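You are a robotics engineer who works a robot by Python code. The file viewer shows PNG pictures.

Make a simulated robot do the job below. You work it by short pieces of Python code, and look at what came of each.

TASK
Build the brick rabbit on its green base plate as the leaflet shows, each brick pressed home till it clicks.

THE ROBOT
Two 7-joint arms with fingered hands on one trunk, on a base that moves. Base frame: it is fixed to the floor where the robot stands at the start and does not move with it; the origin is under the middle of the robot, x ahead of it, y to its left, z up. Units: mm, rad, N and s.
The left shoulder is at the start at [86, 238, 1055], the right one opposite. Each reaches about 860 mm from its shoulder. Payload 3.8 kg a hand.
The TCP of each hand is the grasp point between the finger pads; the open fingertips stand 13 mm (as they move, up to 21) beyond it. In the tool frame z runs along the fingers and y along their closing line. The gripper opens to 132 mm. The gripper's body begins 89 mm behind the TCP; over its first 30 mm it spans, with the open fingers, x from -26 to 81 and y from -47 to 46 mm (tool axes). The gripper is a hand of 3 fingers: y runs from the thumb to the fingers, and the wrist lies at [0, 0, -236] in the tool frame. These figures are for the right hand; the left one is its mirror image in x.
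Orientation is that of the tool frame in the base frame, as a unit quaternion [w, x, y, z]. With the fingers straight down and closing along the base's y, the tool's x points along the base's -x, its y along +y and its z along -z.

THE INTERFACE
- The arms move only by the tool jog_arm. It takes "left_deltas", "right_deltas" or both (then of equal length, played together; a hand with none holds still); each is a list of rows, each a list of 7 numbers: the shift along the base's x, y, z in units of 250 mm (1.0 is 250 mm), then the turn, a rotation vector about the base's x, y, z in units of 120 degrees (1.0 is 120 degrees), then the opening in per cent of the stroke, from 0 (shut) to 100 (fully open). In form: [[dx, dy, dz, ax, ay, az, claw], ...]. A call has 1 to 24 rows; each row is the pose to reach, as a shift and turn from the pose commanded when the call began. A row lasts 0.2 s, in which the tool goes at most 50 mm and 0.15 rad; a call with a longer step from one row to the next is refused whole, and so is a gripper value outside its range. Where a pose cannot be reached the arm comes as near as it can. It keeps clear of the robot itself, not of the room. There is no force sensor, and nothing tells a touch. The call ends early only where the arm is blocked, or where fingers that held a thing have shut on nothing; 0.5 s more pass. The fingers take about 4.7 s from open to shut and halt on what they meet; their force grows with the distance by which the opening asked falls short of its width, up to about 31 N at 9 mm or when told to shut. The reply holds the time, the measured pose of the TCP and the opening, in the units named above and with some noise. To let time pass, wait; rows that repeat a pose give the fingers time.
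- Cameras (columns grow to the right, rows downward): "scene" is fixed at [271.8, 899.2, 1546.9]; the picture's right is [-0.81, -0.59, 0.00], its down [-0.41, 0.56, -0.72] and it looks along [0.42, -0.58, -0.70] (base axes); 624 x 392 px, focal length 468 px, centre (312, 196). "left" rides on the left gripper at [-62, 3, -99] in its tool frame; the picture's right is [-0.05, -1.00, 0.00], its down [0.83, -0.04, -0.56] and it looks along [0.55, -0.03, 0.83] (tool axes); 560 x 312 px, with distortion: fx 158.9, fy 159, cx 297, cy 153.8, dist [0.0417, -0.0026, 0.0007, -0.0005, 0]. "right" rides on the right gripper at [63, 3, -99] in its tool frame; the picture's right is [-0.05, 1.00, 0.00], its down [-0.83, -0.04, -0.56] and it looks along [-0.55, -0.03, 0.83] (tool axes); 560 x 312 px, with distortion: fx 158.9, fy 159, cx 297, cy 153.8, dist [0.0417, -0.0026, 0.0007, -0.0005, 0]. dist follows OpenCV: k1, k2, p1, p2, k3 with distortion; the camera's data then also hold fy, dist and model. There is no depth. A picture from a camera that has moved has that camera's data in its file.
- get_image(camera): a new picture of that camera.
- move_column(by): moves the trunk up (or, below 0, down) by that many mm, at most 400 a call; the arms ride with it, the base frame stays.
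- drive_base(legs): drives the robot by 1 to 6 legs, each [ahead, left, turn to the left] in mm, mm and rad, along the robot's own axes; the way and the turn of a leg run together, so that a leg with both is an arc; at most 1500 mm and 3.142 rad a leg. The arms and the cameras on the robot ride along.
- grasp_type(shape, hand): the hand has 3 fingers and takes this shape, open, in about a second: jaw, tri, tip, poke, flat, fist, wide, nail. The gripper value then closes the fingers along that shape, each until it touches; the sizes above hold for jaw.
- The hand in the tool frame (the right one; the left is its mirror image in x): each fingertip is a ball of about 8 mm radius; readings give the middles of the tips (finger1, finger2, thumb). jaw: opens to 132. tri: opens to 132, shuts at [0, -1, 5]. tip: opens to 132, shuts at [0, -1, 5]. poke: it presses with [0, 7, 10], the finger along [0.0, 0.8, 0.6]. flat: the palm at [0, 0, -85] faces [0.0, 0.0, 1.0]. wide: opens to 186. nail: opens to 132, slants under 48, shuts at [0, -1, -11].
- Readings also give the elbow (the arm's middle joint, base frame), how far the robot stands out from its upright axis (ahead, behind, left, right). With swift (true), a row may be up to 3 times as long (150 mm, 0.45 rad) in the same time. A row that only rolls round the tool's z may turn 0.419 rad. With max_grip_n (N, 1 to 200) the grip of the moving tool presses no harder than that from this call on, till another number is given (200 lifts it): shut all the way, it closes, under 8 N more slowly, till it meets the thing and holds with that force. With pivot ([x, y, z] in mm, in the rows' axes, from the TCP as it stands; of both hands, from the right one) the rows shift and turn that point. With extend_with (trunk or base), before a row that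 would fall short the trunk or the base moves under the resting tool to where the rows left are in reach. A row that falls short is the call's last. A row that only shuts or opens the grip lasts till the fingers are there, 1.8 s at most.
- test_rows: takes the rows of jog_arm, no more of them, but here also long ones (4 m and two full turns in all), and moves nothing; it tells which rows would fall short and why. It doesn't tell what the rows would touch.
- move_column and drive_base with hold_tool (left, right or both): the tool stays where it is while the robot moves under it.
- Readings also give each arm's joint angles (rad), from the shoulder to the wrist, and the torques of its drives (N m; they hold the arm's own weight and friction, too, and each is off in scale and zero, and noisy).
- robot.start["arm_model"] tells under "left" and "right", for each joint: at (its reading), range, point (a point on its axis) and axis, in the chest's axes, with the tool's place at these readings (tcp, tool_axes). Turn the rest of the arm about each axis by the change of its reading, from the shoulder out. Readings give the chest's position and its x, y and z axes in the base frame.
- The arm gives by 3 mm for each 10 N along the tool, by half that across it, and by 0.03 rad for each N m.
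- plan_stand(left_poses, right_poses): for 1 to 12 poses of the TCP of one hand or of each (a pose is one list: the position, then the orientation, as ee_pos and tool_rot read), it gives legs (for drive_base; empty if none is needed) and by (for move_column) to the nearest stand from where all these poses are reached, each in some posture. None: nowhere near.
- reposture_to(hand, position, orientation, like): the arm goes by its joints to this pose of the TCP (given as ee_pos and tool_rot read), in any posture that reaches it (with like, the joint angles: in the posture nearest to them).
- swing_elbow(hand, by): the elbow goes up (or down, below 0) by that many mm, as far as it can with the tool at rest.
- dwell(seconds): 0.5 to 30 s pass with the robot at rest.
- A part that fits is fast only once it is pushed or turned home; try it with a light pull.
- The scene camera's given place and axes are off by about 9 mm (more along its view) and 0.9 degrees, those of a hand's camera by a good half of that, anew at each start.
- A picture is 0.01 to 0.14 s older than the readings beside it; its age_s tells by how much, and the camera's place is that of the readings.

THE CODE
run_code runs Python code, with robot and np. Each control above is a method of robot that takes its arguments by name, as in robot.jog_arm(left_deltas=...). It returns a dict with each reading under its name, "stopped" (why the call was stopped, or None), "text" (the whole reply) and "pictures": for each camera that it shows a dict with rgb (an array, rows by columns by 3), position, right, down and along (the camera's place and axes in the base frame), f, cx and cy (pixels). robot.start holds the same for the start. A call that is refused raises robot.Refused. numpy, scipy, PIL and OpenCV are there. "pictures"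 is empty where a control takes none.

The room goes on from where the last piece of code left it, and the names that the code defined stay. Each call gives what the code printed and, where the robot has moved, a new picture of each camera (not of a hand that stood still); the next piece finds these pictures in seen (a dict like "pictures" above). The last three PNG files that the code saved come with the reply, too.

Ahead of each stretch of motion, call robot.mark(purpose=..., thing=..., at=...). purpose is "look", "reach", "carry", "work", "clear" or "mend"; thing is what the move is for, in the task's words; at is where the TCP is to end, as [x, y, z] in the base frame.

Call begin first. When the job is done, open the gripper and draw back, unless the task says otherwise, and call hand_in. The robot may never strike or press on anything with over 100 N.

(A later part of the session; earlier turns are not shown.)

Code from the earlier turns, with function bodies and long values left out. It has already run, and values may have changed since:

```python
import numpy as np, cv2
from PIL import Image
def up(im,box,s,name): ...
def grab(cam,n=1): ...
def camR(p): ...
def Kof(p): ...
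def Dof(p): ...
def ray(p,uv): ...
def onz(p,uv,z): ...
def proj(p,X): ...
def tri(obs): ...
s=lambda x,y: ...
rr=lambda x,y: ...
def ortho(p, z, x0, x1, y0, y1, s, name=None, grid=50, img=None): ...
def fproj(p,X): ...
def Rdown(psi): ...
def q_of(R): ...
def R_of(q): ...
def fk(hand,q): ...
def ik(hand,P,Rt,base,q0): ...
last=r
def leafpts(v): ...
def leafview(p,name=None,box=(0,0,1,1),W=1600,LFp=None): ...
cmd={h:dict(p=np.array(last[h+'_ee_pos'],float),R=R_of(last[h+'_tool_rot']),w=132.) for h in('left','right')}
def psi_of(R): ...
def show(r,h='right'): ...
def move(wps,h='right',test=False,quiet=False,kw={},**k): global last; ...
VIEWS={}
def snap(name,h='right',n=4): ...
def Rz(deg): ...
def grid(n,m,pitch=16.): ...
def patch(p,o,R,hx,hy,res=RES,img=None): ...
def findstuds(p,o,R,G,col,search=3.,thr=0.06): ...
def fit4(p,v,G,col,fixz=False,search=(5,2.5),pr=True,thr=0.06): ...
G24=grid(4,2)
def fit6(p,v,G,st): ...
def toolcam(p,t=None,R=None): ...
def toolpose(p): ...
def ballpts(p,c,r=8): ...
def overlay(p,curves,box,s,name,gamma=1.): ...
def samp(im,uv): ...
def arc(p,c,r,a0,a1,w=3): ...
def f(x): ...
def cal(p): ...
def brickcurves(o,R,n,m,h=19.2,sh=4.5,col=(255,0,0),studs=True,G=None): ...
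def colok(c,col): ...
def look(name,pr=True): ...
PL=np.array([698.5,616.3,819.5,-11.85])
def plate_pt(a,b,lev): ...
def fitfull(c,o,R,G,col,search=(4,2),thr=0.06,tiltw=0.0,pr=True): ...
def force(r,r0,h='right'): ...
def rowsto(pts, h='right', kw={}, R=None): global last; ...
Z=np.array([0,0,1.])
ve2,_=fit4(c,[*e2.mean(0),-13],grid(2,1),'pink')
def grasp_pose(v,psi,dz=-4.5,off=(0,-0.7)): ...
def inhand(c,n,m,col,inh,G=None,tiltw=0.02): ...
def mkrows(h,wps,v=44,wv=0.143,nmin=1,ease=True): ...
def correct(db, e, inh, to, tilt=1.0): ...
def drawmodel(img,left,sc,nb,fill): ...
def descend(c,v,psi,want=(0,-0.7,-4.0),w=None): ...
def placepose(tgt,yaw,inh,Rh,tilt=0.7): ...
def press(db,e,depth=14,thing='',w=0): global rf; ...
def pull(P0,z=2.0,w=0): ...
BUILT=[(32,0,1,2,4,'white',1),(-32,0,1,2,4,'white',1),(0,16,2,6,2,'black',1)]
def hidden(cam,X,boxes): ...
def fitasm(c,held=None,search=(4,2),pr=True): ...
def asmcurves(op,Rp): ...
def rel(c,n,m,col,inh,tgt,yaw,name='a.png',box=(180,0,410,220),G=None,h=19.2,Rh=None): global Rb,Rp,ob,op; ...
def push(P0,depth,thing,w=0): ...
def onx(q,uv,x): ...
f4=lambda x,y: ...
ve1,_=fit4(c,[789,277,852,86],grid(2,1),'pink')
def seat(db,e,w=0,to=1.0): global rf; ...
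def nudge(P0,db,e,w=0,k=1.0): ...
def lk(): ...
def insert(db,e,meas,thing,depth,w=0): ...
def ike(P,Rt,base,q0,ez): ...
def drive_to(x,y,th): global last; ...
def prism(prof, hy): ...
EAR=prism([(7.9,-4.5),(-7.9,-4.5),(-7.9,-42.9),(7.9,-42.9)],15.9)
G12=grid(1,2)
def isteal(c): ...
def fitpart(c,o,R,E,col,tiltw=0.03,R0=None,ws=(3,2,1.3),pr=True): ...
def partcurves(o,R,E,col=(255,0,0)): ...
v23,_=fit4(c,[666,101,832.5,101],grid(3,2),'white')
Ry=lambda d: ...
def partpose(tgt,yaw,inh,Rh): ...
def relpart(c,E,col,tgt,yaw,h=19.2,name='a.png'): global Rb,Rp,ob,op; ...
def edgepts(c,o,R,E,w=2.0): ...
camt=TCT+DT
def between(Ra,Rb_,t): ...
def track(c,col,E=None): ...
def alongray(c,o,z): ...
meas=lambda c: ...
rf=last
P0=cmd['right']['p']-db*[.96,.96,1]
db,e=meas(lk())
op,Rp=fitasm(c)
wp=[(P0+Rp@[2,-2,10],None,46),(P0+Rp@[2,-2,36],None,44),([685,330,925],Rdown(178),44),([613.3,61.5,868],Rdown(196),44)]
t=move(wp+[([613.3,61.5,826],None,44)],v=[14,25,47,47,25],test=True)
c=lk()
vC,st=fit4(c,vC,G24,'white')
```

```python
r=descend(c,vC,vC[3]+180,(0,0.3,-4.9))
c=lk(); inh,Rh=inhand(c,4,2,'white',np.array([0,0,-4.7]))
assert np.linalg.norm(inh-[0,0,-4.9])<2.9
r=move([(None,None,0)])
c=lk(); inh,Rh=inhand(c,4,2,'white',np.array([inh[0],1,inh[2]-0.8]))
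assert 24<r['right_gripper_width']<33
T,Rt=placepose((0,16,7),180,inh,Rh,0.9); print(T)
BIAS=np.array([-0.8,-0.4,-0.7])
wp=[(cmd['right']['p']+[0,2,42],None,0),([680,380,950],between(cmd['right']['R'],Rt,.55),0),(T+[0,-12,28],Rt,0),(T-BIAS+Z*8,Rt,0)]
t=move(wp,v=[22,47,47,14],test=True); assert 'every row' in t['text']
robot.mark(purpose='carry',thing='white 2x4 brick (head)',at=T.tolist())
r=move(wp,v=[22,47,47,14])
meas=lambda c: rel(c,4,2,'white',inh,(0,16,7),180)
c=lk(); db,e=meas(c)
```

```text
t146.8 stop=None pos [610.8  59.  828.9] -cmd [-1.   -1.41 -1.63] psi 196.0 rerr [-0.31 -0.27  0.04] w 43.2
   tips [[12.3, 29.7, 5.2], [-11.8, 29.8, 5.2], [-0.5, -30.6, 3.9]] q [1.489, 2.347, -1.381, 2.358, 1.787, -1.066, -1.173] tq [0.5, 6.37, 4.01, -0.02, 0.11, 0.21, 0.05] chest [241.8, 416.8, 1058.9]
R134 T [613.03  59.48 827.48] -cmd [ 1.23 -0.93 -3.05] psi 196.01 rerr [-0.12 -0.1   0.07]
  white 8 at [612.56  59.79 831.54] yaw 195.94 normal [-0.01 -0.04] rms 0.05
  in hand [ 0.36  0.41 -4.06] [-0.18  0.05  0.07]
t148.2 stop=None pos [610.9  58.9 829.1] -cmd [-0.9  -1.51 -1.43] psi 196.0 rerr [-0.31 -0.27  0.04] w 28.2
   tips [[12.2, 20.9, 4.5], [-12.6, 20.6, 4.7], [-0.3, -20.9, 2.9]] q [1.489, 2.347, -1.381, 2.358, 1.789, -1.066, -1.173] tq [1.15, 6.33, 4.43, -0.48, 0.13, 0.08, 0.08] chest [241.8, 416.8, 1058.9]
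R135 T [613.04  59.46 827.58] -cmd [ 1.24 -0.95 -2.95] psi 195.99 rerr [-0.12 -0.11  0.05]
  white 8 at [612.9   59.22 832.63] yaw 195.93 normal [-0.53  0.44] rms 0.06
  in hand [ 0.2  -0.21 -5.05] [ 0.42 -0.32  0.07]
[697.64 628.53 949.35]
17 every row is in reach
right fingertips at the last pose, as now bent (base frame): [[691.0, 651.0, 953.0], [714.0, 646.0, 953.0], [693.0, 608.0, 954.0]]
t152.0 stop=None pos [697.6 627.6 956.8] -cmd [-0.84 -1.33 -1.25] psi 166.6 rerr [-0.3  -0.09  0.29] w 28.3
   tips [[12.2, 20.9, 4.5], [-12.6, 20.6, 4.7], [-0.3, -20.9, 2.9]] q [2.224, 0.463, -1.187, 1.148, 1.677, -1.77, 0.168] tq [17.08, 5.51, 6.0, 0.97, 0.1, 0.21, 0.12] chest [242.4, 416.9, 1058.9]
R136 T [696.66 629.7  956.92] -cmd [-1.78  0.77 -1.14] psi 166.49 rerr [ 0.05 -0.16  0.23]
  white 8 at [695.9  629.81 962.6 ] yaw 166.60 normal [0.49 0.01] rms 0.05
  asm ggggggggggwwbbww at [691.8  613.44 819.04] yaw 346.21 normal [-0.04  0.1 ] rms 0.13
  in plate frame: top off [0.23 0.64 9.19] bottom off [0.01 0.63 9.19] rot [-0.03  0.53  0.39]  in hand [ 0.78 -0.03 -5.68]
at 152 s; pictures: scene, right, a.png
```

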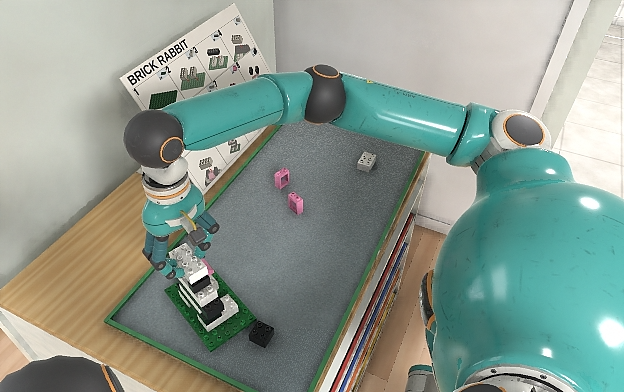

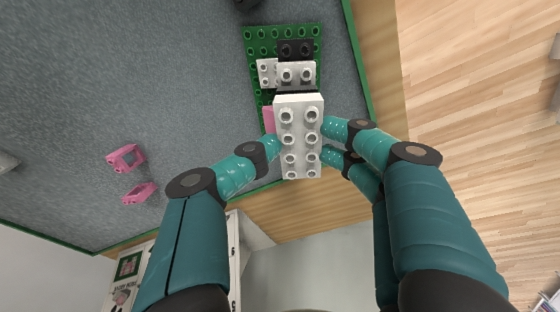

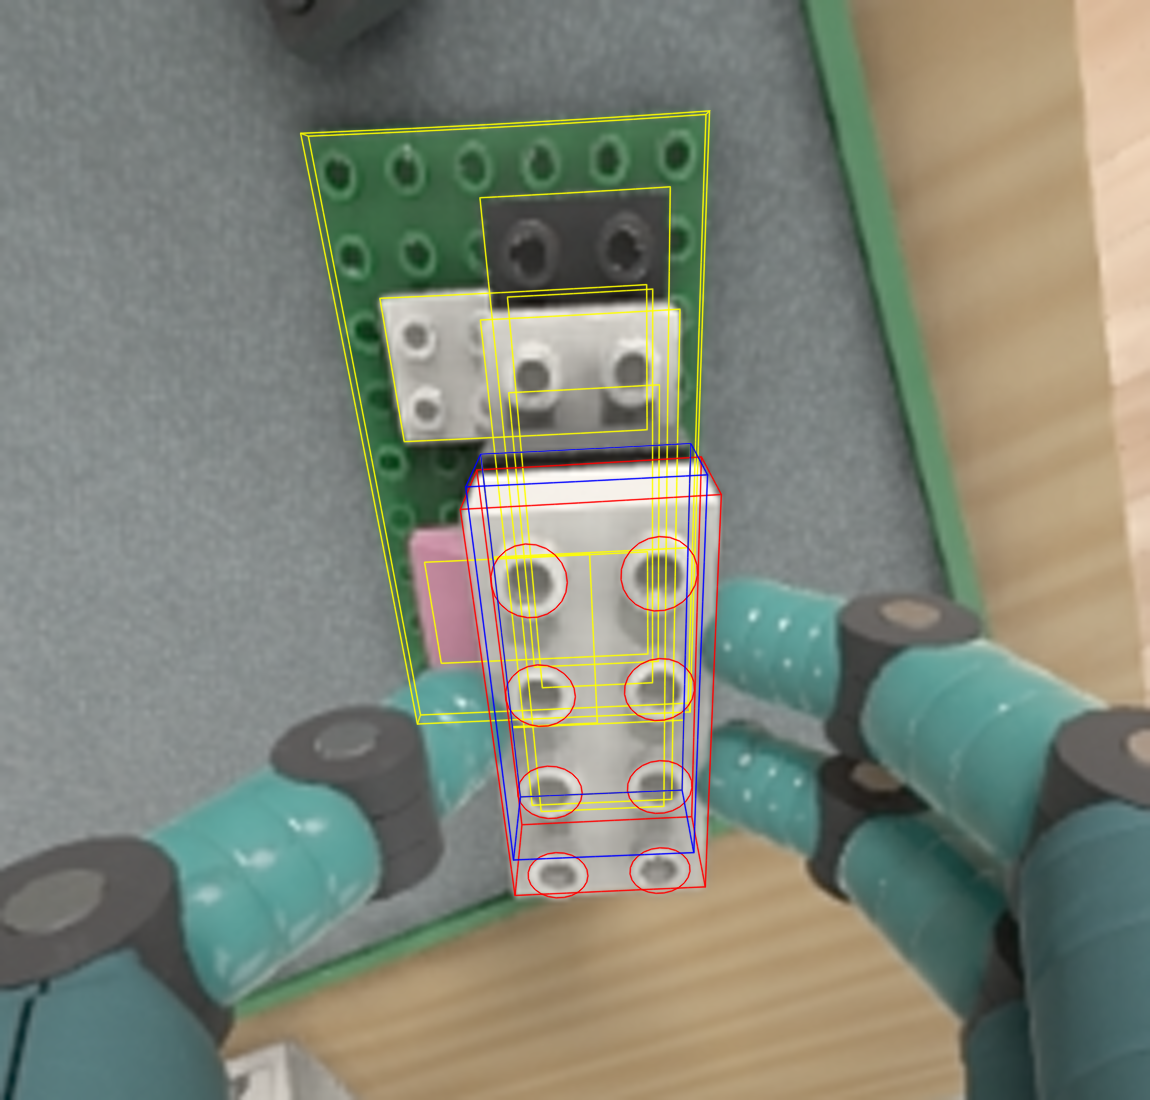

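```python
def insert(db,e,meas,thing,depth,w=0,zin=4.2):
    P0=seat(db,e,w)
    for k in range(3):
        db,e=meas(lk()); print('F',force(last,rf))
        if np.linalg.norm(db[:2])<0.9 and db[2]<zin:
            push(P0,depth,thing,w); db,e=meas(lk()); break
        if k==2 or np.linalg.norm(db[:2])>3 or np.linalg.norm(db[:2])<0.6: print('NOT entered'); break
        P0=nudge(P0,db,e,w,0.8)
    return P0,db,e
db[2]-=0.5
P0,db,e=insert(db,e,meas,'white 2x4 brick (head)',16,zin=4.6)
```

```text
t152.8 stop=None pos [697.8 627.6 952. ] -cmd [-0.5  -0.77  1.63] psi 166.0 rerr [ 0.01 -0.36  0.03] w 28.4
   tips [[12.2, 20.9, 4.5], [-12.6, 20.6, 4.7], [-0.3, -20.9, 2.9]] q [2.213, 0.468, -1.187, 1.161, 1.67, -1.761, 0.178] tq [13.14, 4.01, 3.81, 1.28, 0.08, 0.26, 0.06] chest [241.9, 416.6, 1059.0]
R137 T [698.56 627.68 953.12] -cmd [ 0.25 -0.68  2.76] psi 165.87 rerr [ 0.07 -0.26 -0.08]
  white 8 at [697.95 627.83 958.79] yaw 165.97 normal [0.21 0.26] rms 0.05
  asm ggggggggggwwbbww at [693.07 612.01 819.35] yaw 346.13 normal [-0.05  0.21] rms 0.15
  in plate frame: top off [1.18 0.06 5.09] bottom off [1.08 0.01 5.09] rot [-0.11  0.24 -0.15]  in hand [ 0.63  0.04 -5.66]
F [ 0.05  0.29 -8.05]
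t153.6 stop=None pos [697.7 627.7 952. ] -cmd [ 0.23 -0.85  1.63] psi 166.0 rerr [ 0.01 -0.36 -0.07] w 28.4
   tips [[12.2, 20.9, 4.5], [-12.6, 20.6, 4.7], [-0.3, -20.9, 2.9]] q [2.213, 0.468, -1.185, 1.159, 1.669, -1.761, 0.18] tq [13.57, 3.94, 3.44, 1.1, 0.15, 0.18, 0.07] chest [241.9, 416.5, 1059.0]
R138 T [698.47 627.78 953.13] -cmd [ 1.01 -0.77  2.77] psi 165.86 rerr [ 0.07 -0.27 -0.19]
  white 8 at [697.96 627.91 958.78] yaw 165.96 normal [0.2  0.57] rms 0.05
  asm ggggggggggwwbbww at [693.08 611.91 819.53] yaw 346.15 normal [-0.07  0.24] rms 0.15
  in plate frame: top off [1.22 0.17 4.9 ] bottom off [1.14 0.01 4.9 ] rot [-0.39  0.18 -0.19]  in hand [ 0.54  0.05 -5.64]
F [-0.19 -0.03 -8.29]
t154.5 stop=None pos [695.7 627.3 952.2] -cmd [-0.88 -1.44  1.83] psi 166.0 rerr [ 0.01 -0.36 -0.17] w 28.4
   tips [[12.2, 20.9, 4.5], [-12.6, 20.6, 4.7], [-0.3, -20.9, 2.9]] q [2.211, 0.466, -1.185, 1.162, 1.669, -1.761, 0.183] tq [13.96, 3.27, 4.13, 0.15, 0.06, 0.13, 0.05] chest [242.1, 416.7, 1058.9]
R139 T [696.78 629.31 951.11] -cmd [0.2  0.58 0.75] psi 165.95 rerr [ 0.1  -0.26 -0.21]
  white 8 at [696.19 629.53 956.82] yaw 166.14 normal [0.08 0.59] rms 0.07
  asm ggggggggggwwbbww at [692.46 613.17 818.22] yaw 346.18 normal [-0.04  0.22] rms 0.12
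  in plate frame: top off [-0.07  0.28  4.26] bottom off [-0.08  0.12  4.26] rot [-0.39  0.03 -0.04]  in hand [ 0.63  0.11 -5.7 ]
F [ 0.16 -0.15 -6.78]
t155.4 stop=None pos [696.4 627.  947.8] -cmd [-0.18 -1.74 14.43] psi 166.2 rerr [ 0.46 -0.41  0.05] w 29.4
   tips [[12.3, 21.1, 4.1], [-11.6, 21.3, 3.8], [-0.3, -20.9, 2.9]] q [2.197, 0.468, -1.182, 1.173, 1.658, -1.751, 0.182] tq [3.43, -0.45, -2.04, 1.81, 0.55, 0.55, 0.13] chest [239.6, 415.2, 1060.3]
F [ -1.73   1.94 -29.11]
R140 T [697.96 628.78 947.55] -cmd [ 1.38  0.04 14.18] psi 166.30 rerr [ 0.56 -0.42  0.14]
  white 8 at [697.51 629.09 954.38] yaw 166.24 normal [-0.11  0.73] rms 0.05
  asm ggggggggggwwbbww at [694.08 612.9  819.29] yaw 346.25 normal [-0.14  0.11] rms 0.12
  in plate frame: top off [-0.13  0.37  0.71] bottom off [-0.09  0.12  0.71] rot [-0.61 -0.11 -0.01]  in hand [ 0.52  0.31 -6.83]
at 155 s; pictures: scene, right, a.png
```

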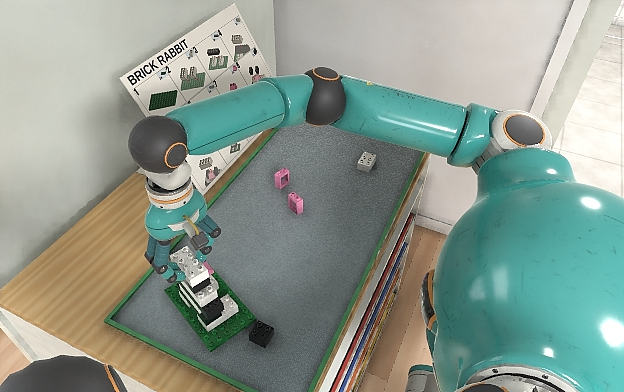

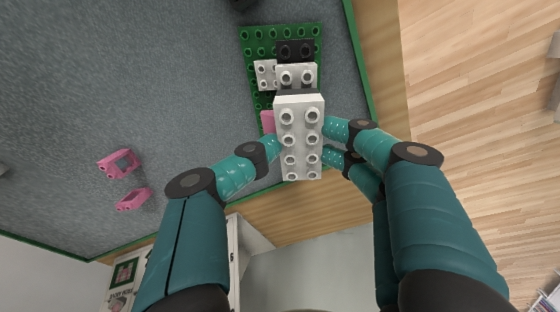

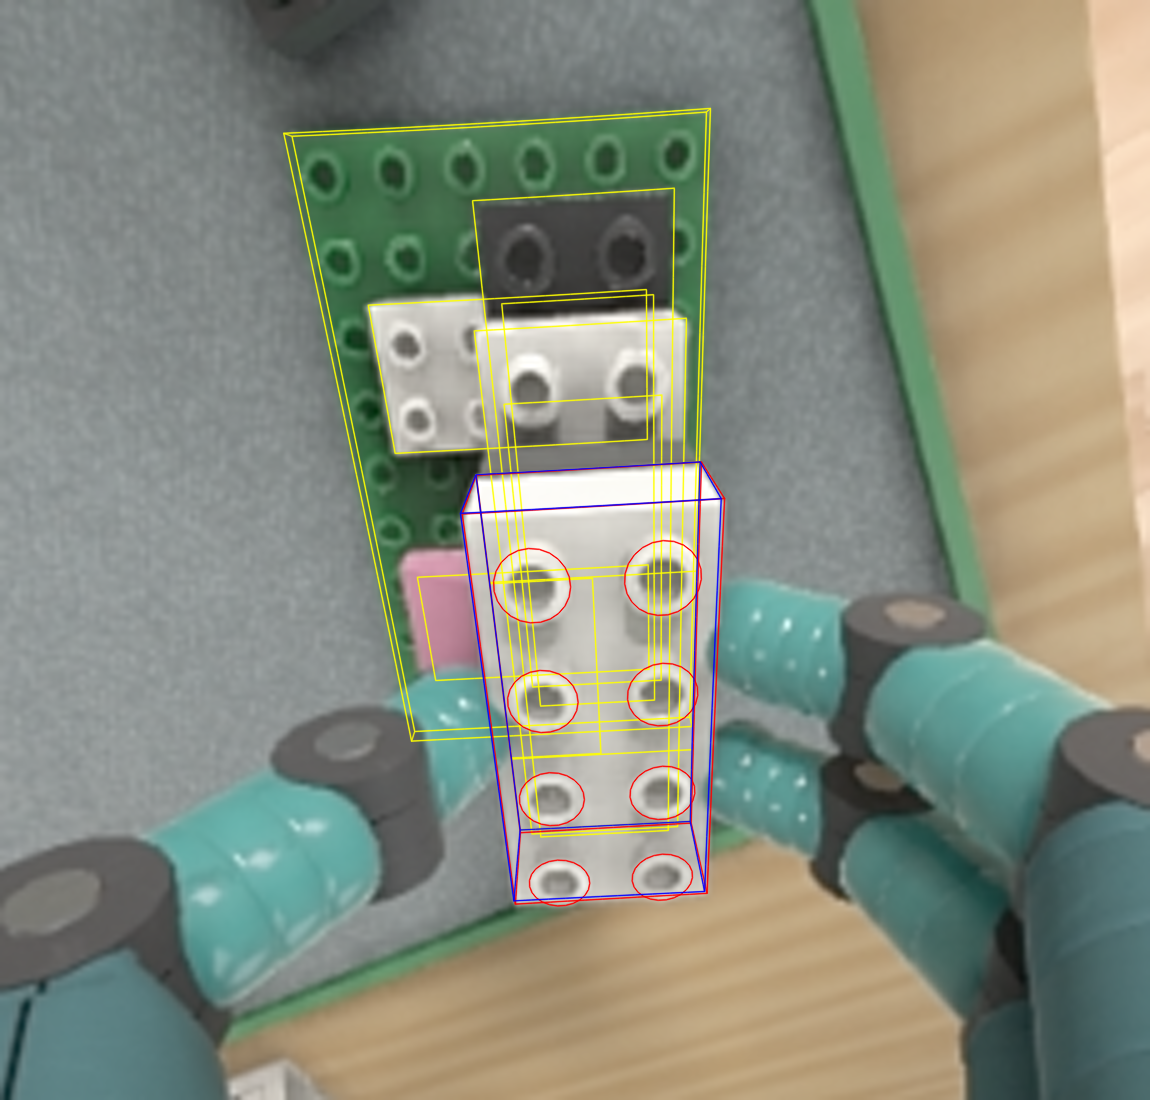

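```python
pull(P0,2.8); print('F',force(last,rf))
db,e=meas(lk())
ims=[]
for n,v in(('R13',ve1),('R130',ve1),('R41',ve2),('R130',ve2)):
    cc=cal(VIEWS[n]); o,R=fitpart(cc,v[:3],Rz(v[3]+90),EAR,'pink',3,ws=(4,2.5,1.5))
    sgn=np.sign((R.T@(cc['position']-o))[0]); Rf=np.stack([R[:,1],-R[:,2],R[:,0]],1)
    pa=np.clip(patch(cc,o+R@[sgn*7.9,0,-23.7],Rf,22,28,0.1),0,255).astype(np.uint8).copy()
    for k in range(0,40,5): cv2.line(pa,(0,88+k*10),(30,88+k*10),(255,255,0),1); cv2.line(pa,(210,88+k*10),(230,88+k*10),(255,255,0),1)
    ims.append(pa)
Image.fromarray(np.hstack(ims)).save('b.png')
```

```text
t156.4 stop=None pos [696.  627.4 950.3] -cmd [-0.58 -1.34 -1.87] psi 166.3 rerr [-0.18  0.01  0.17] w 29.3
   tips [[12.3, 21.1, 4.1], [-11.9, 21.5, 4.6], [-0.3, -20.9, 2.9]] q [2.204, 0.464, -1.176, 1.161, 1.663, -1.768, 0.176] tq [18.35, 4.59, 5.96, 0.55, 0.21, 0.1, 0.06] chest [242.9, 417.8, 1059.8]
F [-0.5  -0.35  0.75]
R141 T [696.75 628.1  951.36] -cmd [ 0.17 -0.64 -0.8 ] psi 166.30 rerr [-0.01  0.11  0.14]
  white 8 at [696.31 628.36 956.92] yaw 166.23 normal [0.75 0.66] rms 0.09
  asm ggggggggggwwbbww at [690.63 611.96 821.65] yaw 346.14 normal [0.77 0.25] rms 0.12
  in plate frame: top off [-0.04  0.28  1.  ] bottom off [0.01 0.12 1.  ] rot [-0.4  -0.12  0.1 ]  in hand [ 0.52  0.18 -5.55]
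  part 170 2 at [784.78 280.1  854.56] yaw 182.48 normal [-1.74 -0.02] rms 0.73
  part 138 2 at [782.29 286.34 855.75] yaw 180.04 normal [-2.45 -0.04] rms 0.68
  part 129 2 at [713.66 324.37 849.68] yaw 76.64 normal [-0.07 -0.04] rms 0.28
  part 173 2 at [712.2  322.65 850.09] yaw 75.80 normal [ 0.01 -0.02] rms 0.33
at 156 s; pictures: scene, right, a.png, b.png
```

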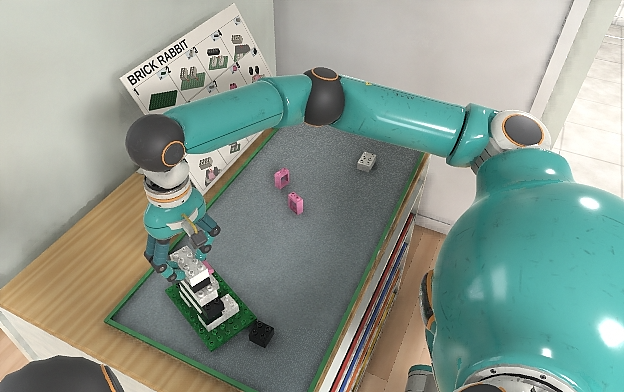

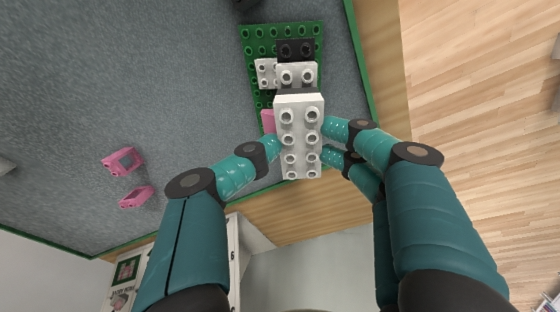

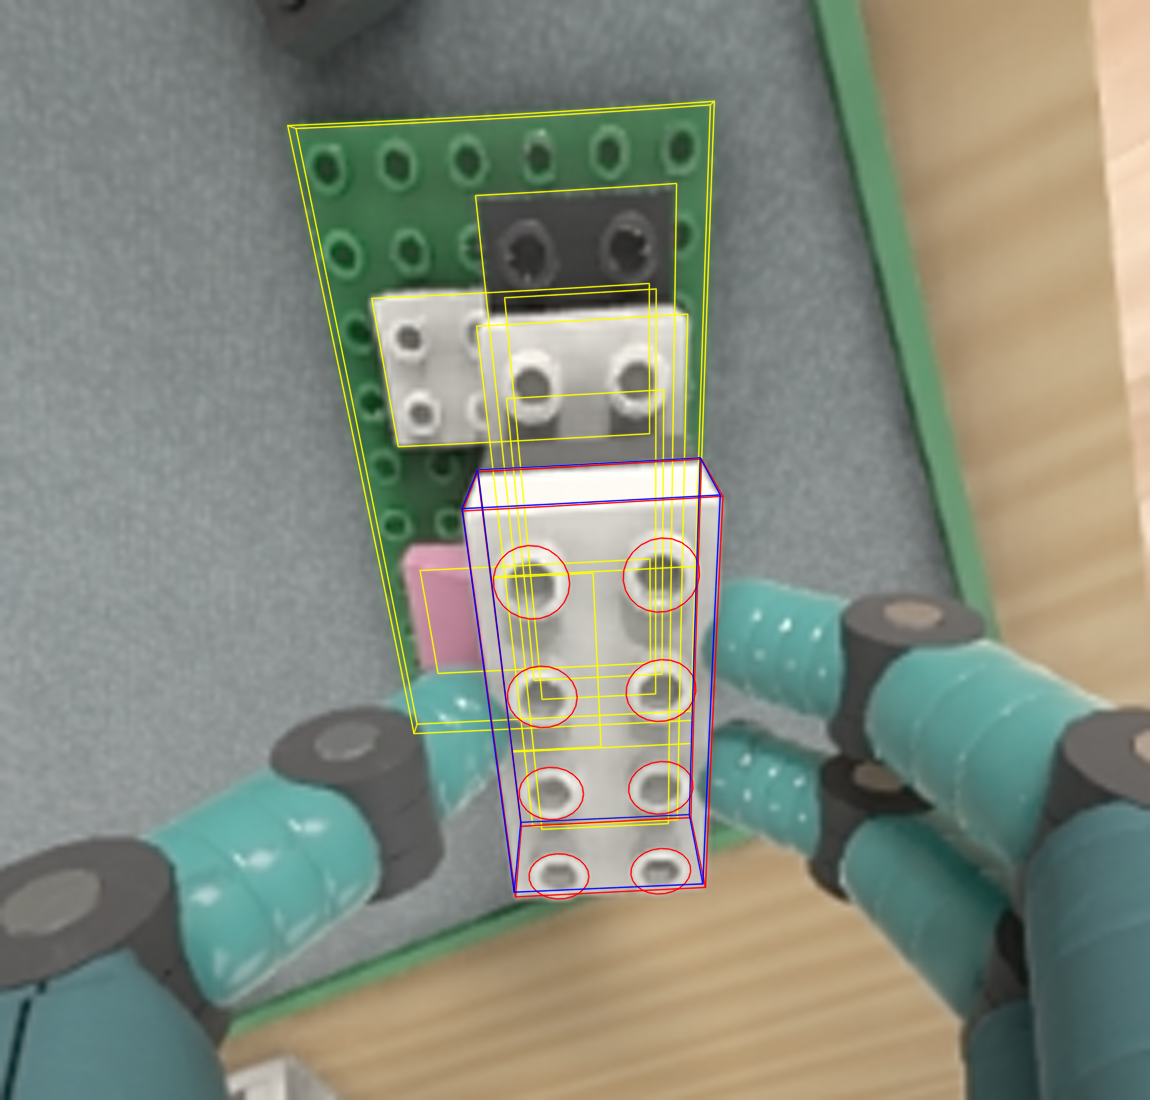

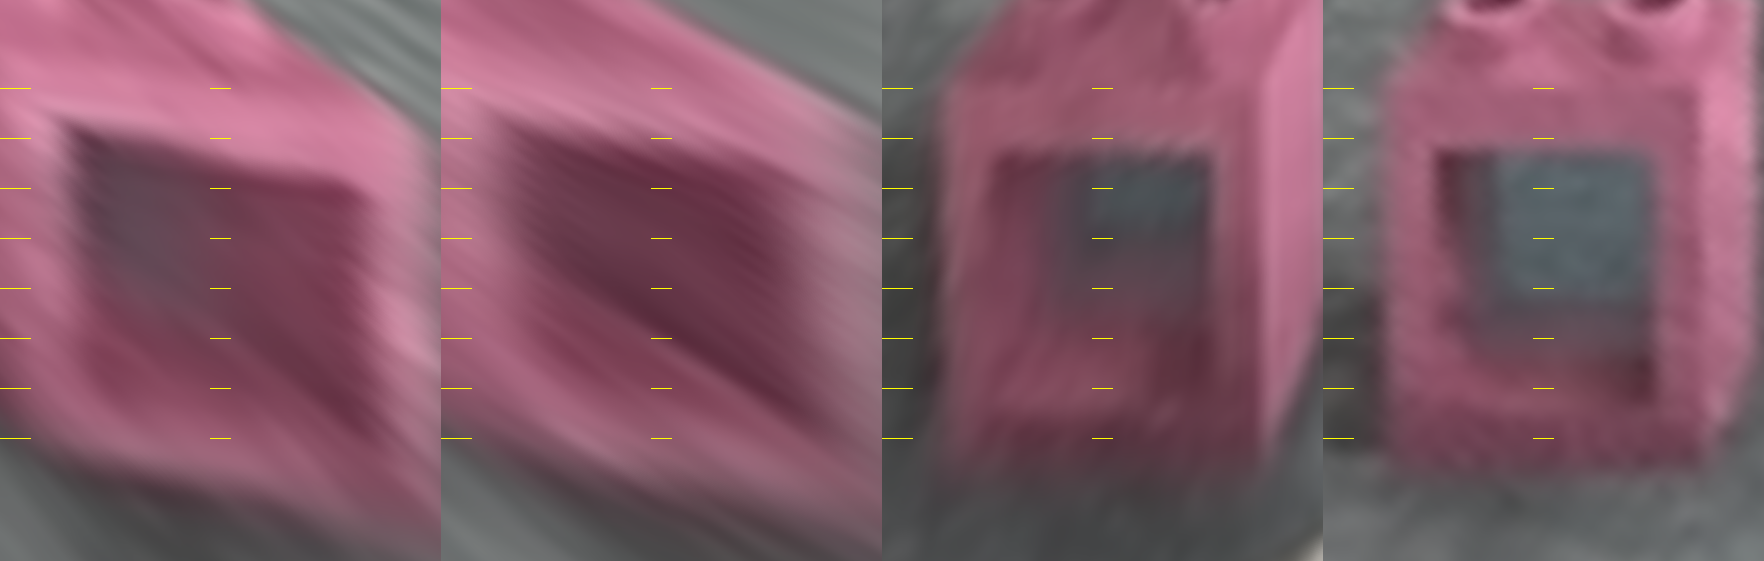

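```python
BUILT.append((0,16,7,4,2,'white',1)); PL[:]=[691.8,612.4,819.8,-13.85]
robot.mark(purpose='clear',thing='white 2x4 brick (head)',at=(P0+Z*30).tolist())
r=rowsto([(P0+Z*-0.8,0),(P0+Z*-0.8,42)])
wp=[(P0+Z*28,None,42),([722,520,965],Rdown(138),30),([786.5,279,886],Rdown(83),28)]
t=move(wp,v=[25,47,47],test=True); assert 'every row' in t['text']
robot.mark(purpose='reach',thing='pink window brick (ear)',at=[786,278,847])
r=move(wp,v=[25,47,47])
c=lk(); oB,RB=fitpart(c,[713.5,323,852],Rz(76),EAR,'pink',3); oA,RA=fitpart(c,[786,278.4,852],Rz(173),EAR,'pink',3,ws=(4,2.5,1.3)); v23b,_=fit4(c,v23,grid(3,2),'white'); fit4(c,np.r_[oA,173],G12,'pink')
overlay(c,partcurves(oA,RA,EAR,(255,255,0))+partcurves(oB,RB,EAR,(255,255,0)),(120,0,400,190),5,'a.png',.7);
```

```text
t157.7 stop=None pos [698.6 627.1 948. ] -cmd [ 2.02 -1.64 -0.57] psi 166.3 rerr [-0.18  0.01  0.17] w 41.8
   tips [[12.2, 28.5, 5.8], [-12.0, 29.0, 5.2], [-0.2, -30.2, 4.2]] q [2.199, 0.464, -1.178, 1.162, 1.66, -1.765, 0.176] tq [17.42, 4.54, 5.21, 0.77, 0.23, 0.15, 0.13] chest [242.7, 417.8, 1059.9]
13 every row is in reach
right fingertips at the last pose, as now bent (base frame): [[815.0, 287.0, 880.0], [813.0, 263.0, 880.0], [756.0, 282.0, 881.0]]
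t160.8 stop=None pos [784.9 277.5 885.4] -cmd [-1.6 -1.5 -0.6] psi 83.2 rerr [-0.09 -0.08  0.19] w 29.0
   tips [[12.8, 22.3, 4.8], [-12.0, 22.7, 4.9], [0.2, -23.1, 3.6]] q [1.841, 1.438, -1.182, 1.784, 1.719, -1.6, 1.216] tq [11.62, 4.91, 6.43, 0.71, 0.02, 0.18, 0.13] chest [242.9, 417.9, 1059.3]
R142 T [785.04 277.59 885.5 ] -cmd [-1.46 -1.41 -0.5 ] psi 83.24 rerr [ 0.04 -0.28  0.24]
  part 152 2 at [713.   325.14 851.23] yaw 76.34 normal [0.01 0.01] rms 0.24
  part 124 2 at [786.98 277.84 850.92] yaw 173.15 normal [-0.05 -0.03] rms 0.22
white 6 pose [664.91 100.88 832.07 100.46] rms px 0.08
pink 2 pose [786.98 278.51 852.12 173.22] rms px 0.00
at 161 s; pictures: scene, right, a.png
```

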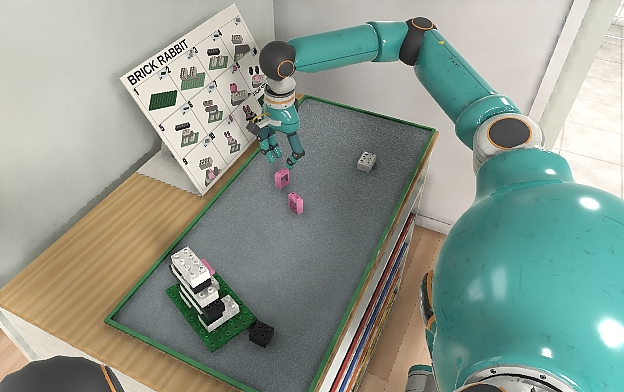

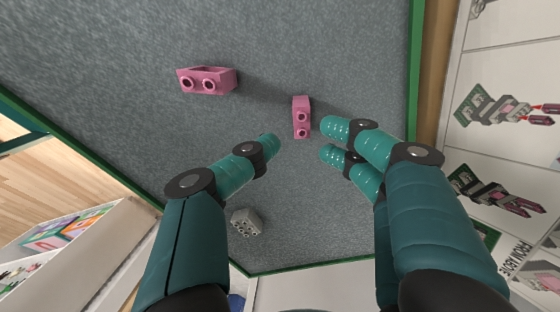

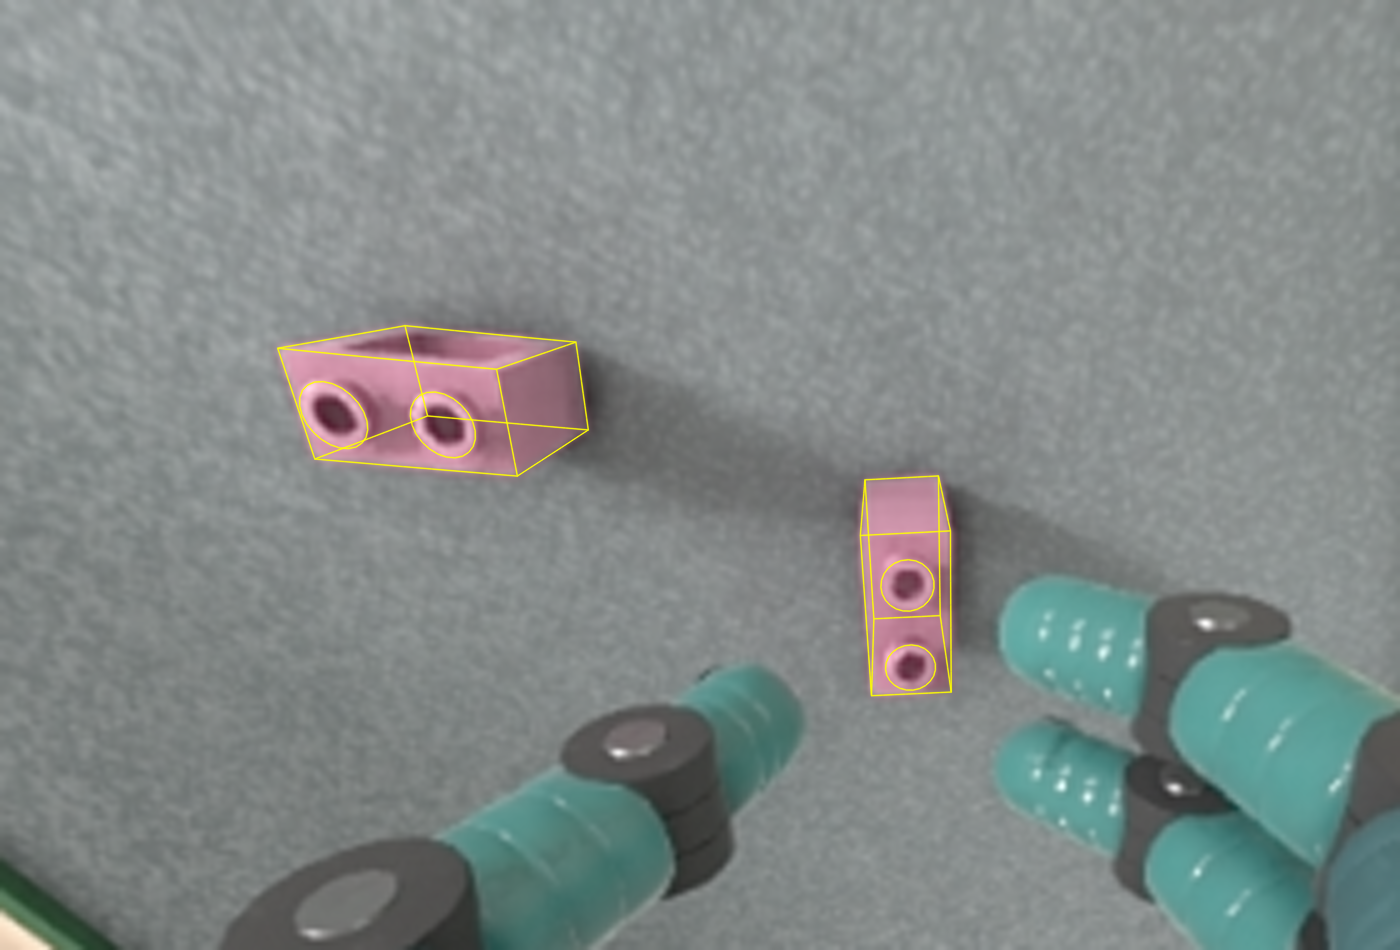

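```python
oA=alongray(c,oA,851.3); psi=83.15
r=descend(c,np.r_[oA,psi],psi,(0,0,-4.8))
c=lk(); oB2,_=fitpart(c,oB,RB,EAR,'pink',3); v23b,_=fit4(c,v23,grid(3,2),'white'); fit4(c,np.r_[oA,173],G12,'pink')
oe,Re=fitpart(c,oA,RA,EAR,'pink',0.03); pre=c['RT'].T@(oe-c['T']); print('pre',pre); cpre=c
overlay(c,partcurves(oe,Re,EAR,(255,255,0)),(250,90,360,180),9,'b.png',.7)
assert abs(pre[0])<2 and abs(pre[1])<2.5 and -6.3<pre[2]<-3
r=move([(None,None,0)],kw=dict(max_grip_n=20))
c=lk(); o1,R1_=fitpart(c,c['T']+c['RT']@[pre[0],0.8,pre[2]-.7],Re,EAR,'pink',0.03); print(c['RT'].T@(o1-c['T']))
overlay(c,partcurves(o1,R1_,EAR,(255,255,0)),(250,90,360,180),9,'a.png',.7);
```

```text
t161.8 stop=None pos [787.6 277.3 847.8] -cmd [-0.85 -2.12  0.8 ] psi 83.4 rerr [-0.17 -0.15  0.32] w 29.0
   tips [[12.8, 22.3, 4.8], [-12.0, 22.7, 4.9], [0.2, -23.1, 3.6]] q [1.772, 1.415, -1.203, 1.789, 1.665, -1.525, 1.218] tq [11.75, 5.44, 6.11, 0.57, 0.1, 0.15, 0.11] chest [242.9, 417.8, 1059.3]
R143 T [787.42 279.77 845.67] -cmd [-1.03  0.35 -1.33] psi 83.28 rerr [-0.02 -0.31  0.24]
  part 269 2 at [712.42 326.15 850.08] yaw 76.01 normal [ 0.02 -0.11] rms 0.35
too few 0
pink 2 pose [786.86 280.51 852.46 174.04] rms px 0.00
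  part 155 2 at [786.81 278.54 849.73] yaw 173.44 normal [-0.25 -0.68] rms 0.24
pre [-1.29 -0.44 -4.06]
t163.3 stop=None pos [787.4 277.3 848. ] -cmd [-1.05 -2.12  1.  ] psi 83.4 rerr [-0.17 -0.15  0.32] w 11.8
   tips [[11.2, 13.2, 5.2], [-11.8, 13.0, 5.3], [-0.1, -14.2, 4.2]] q [1.772, 1.417, -1.201, 1.789, 1.665, -1.525, 1.218] tq [11.83, 5.37, 6.19, 0.43, 0.11, 0.18, 0.02] chest [242.9, 417.8, 1059.3]
R144 T [787.21 279.69 845.86] -cmd [-1.24  0.27 -1.14] psi 83.28 rerr [-0.01 -0.29  0.25]
  part 119 2 at [786.7  278.57 851.76] yaw 173.47 normal [ 0.2  -0.27] rms 0.25
[-1.17 -0.35 -5.91]
at 163 s; pictures: scene, right, b.png, a.png
```

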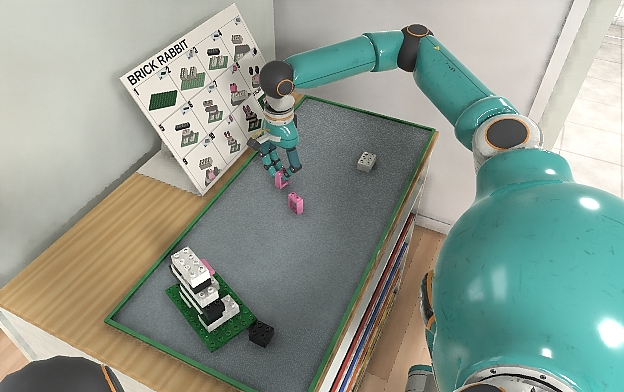

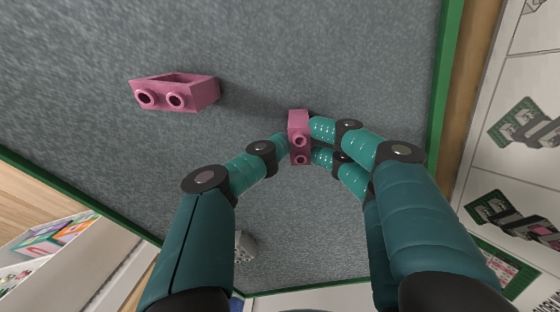

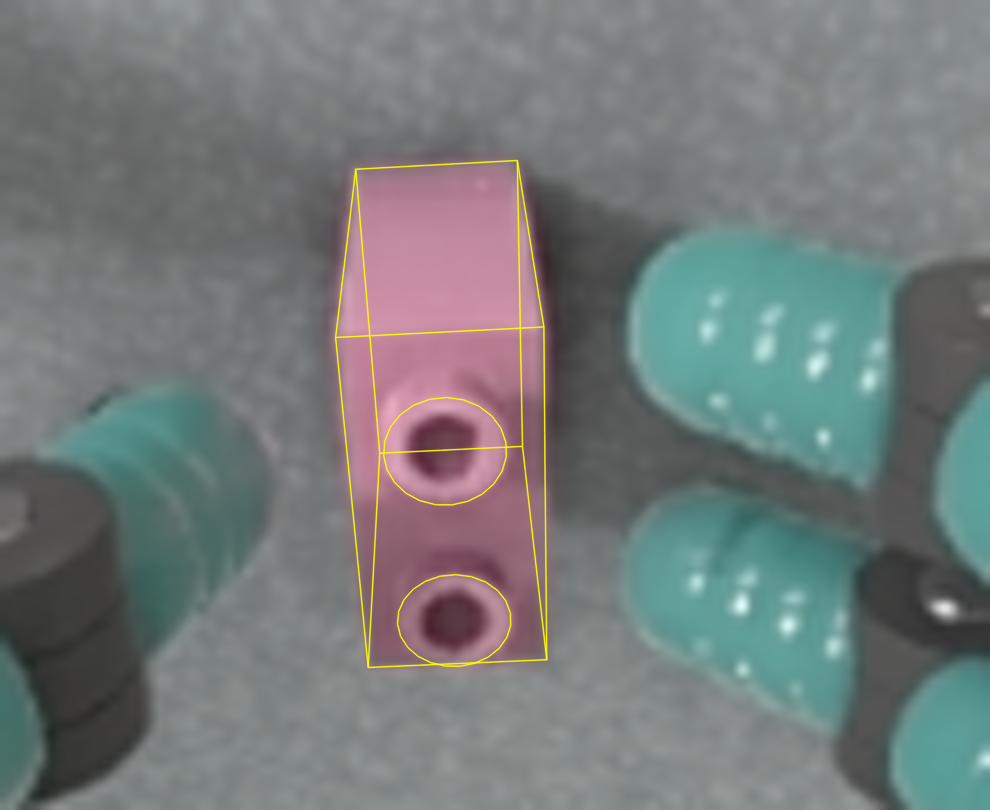

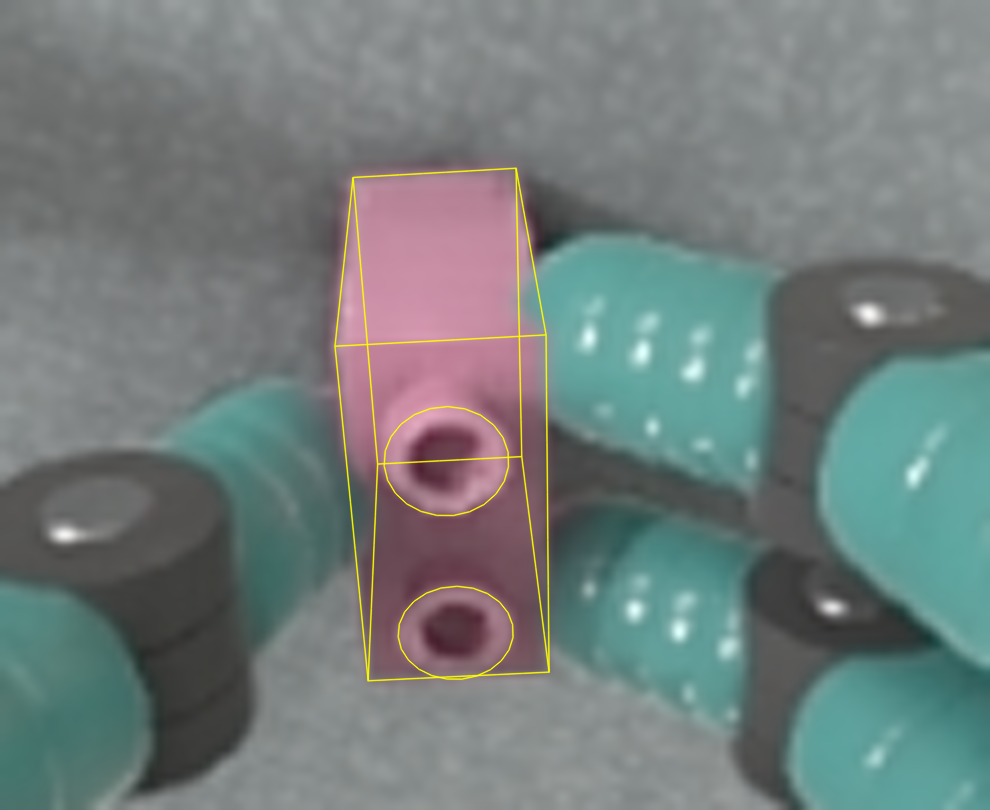

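```python
p_=c['RT'].T@(o1-c['T']); inh=camt+(p_-camt)*(-6.6-camt[2])/(p_[2]-camt[2]); Rh=c['RT'].T@R1_
T,Rt=partpose((24,16,9),180,inh,Rh); print(T,psi_of(Rt)); BIAS=np.array([-1.2,-0.6,-0.5])
wp=[(cmd['right']['p']+[0,6,50],None,0),([745,500,1000],between(cmd['right']['R'],Rt,.7),0),(T+[2,-12,26],Rt,0),(T-BIAS+Z*9,Rt,0)]
t=move(wp,v=[25,47,47,14],test=True); assert 'every row' in t['text']
robot.mark(purpose='carry',thing='pink window brick (ear)',at=T.tolist())
r=move(wp,v=[25,47,47,14])
c=lk(); o1,R1_=fitpart(c,c['T']+c['RT']@inh,c['RT']@Rh,EAR,'pink',0.03,ws=(2,1.3,1)); print(c['RT'].T@(o1-c['T']),np.degrees((c['RT']@Rh)[:2,2]))
overlay(c,partcurves(o1,R1_,EAR,(255,255,0)),(250,90,360,180),9,'b.png',.7)
CURE=EAR; meas=lambda c: relpart(c,EAR,'pink',(24,16,9),180,38.4)
db,e=meas(c)
```

```text
[719.49 622.77 986.  ] 75.96239174905774
13 every row is in reach
right fingertips at the last pose, as now bent (base frame): [[736.0, 631.0, 990.0], [730.0, 607.0, 990.0], [707.0, 626.0, 991.0]]
t166.5 stop=None pos [720.1 622.  994. ] -cmd [-0.59 -1.37 -1.5 ] psi 76.2 rerr [0.21 0.06 0.23] w 11.8
   tips [[11.2, 13.2, 5.2], [-11.8, 13.0, 5.3], [-0.1, -14.2, 4.2]] q [2.318, 0.464, -1.243, 1.009, 1.742, -1.796, 1.63] tq [17.59, 4.87, 5.04, 0.43, 0.09, 0.21, 0.08] chest [242.9, 417.8, 1059.5]
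R145 T [721.15 622.46 994.31] -cmd [ 0.46 -0.9  -1.19] psi 76.23 rerr [0.11 0.02 0.27]
  part 123 2 at [ 720.6   621.25 1000.17] yaw 166.35 normal [ 0.58 -0.36] rms 0.23
[-1.32 -0.2  -5.86] [ 0.02 -0.11]
  asm ggggggggggbbwwwwww at [692.27 613.69 820.9 ] yaw 346.23 normal [0.07 0.28] rms 0.14
  in plate frame: top off [ 1.66 -2.23  7.41] bottom off [ 1.63 -1.94  7.41] rot [0.4  0.04 0.49]  in hand [-0.72 -0.23 -6.73]
at 167 s; pictures: scene, right, b.png, a.png
```

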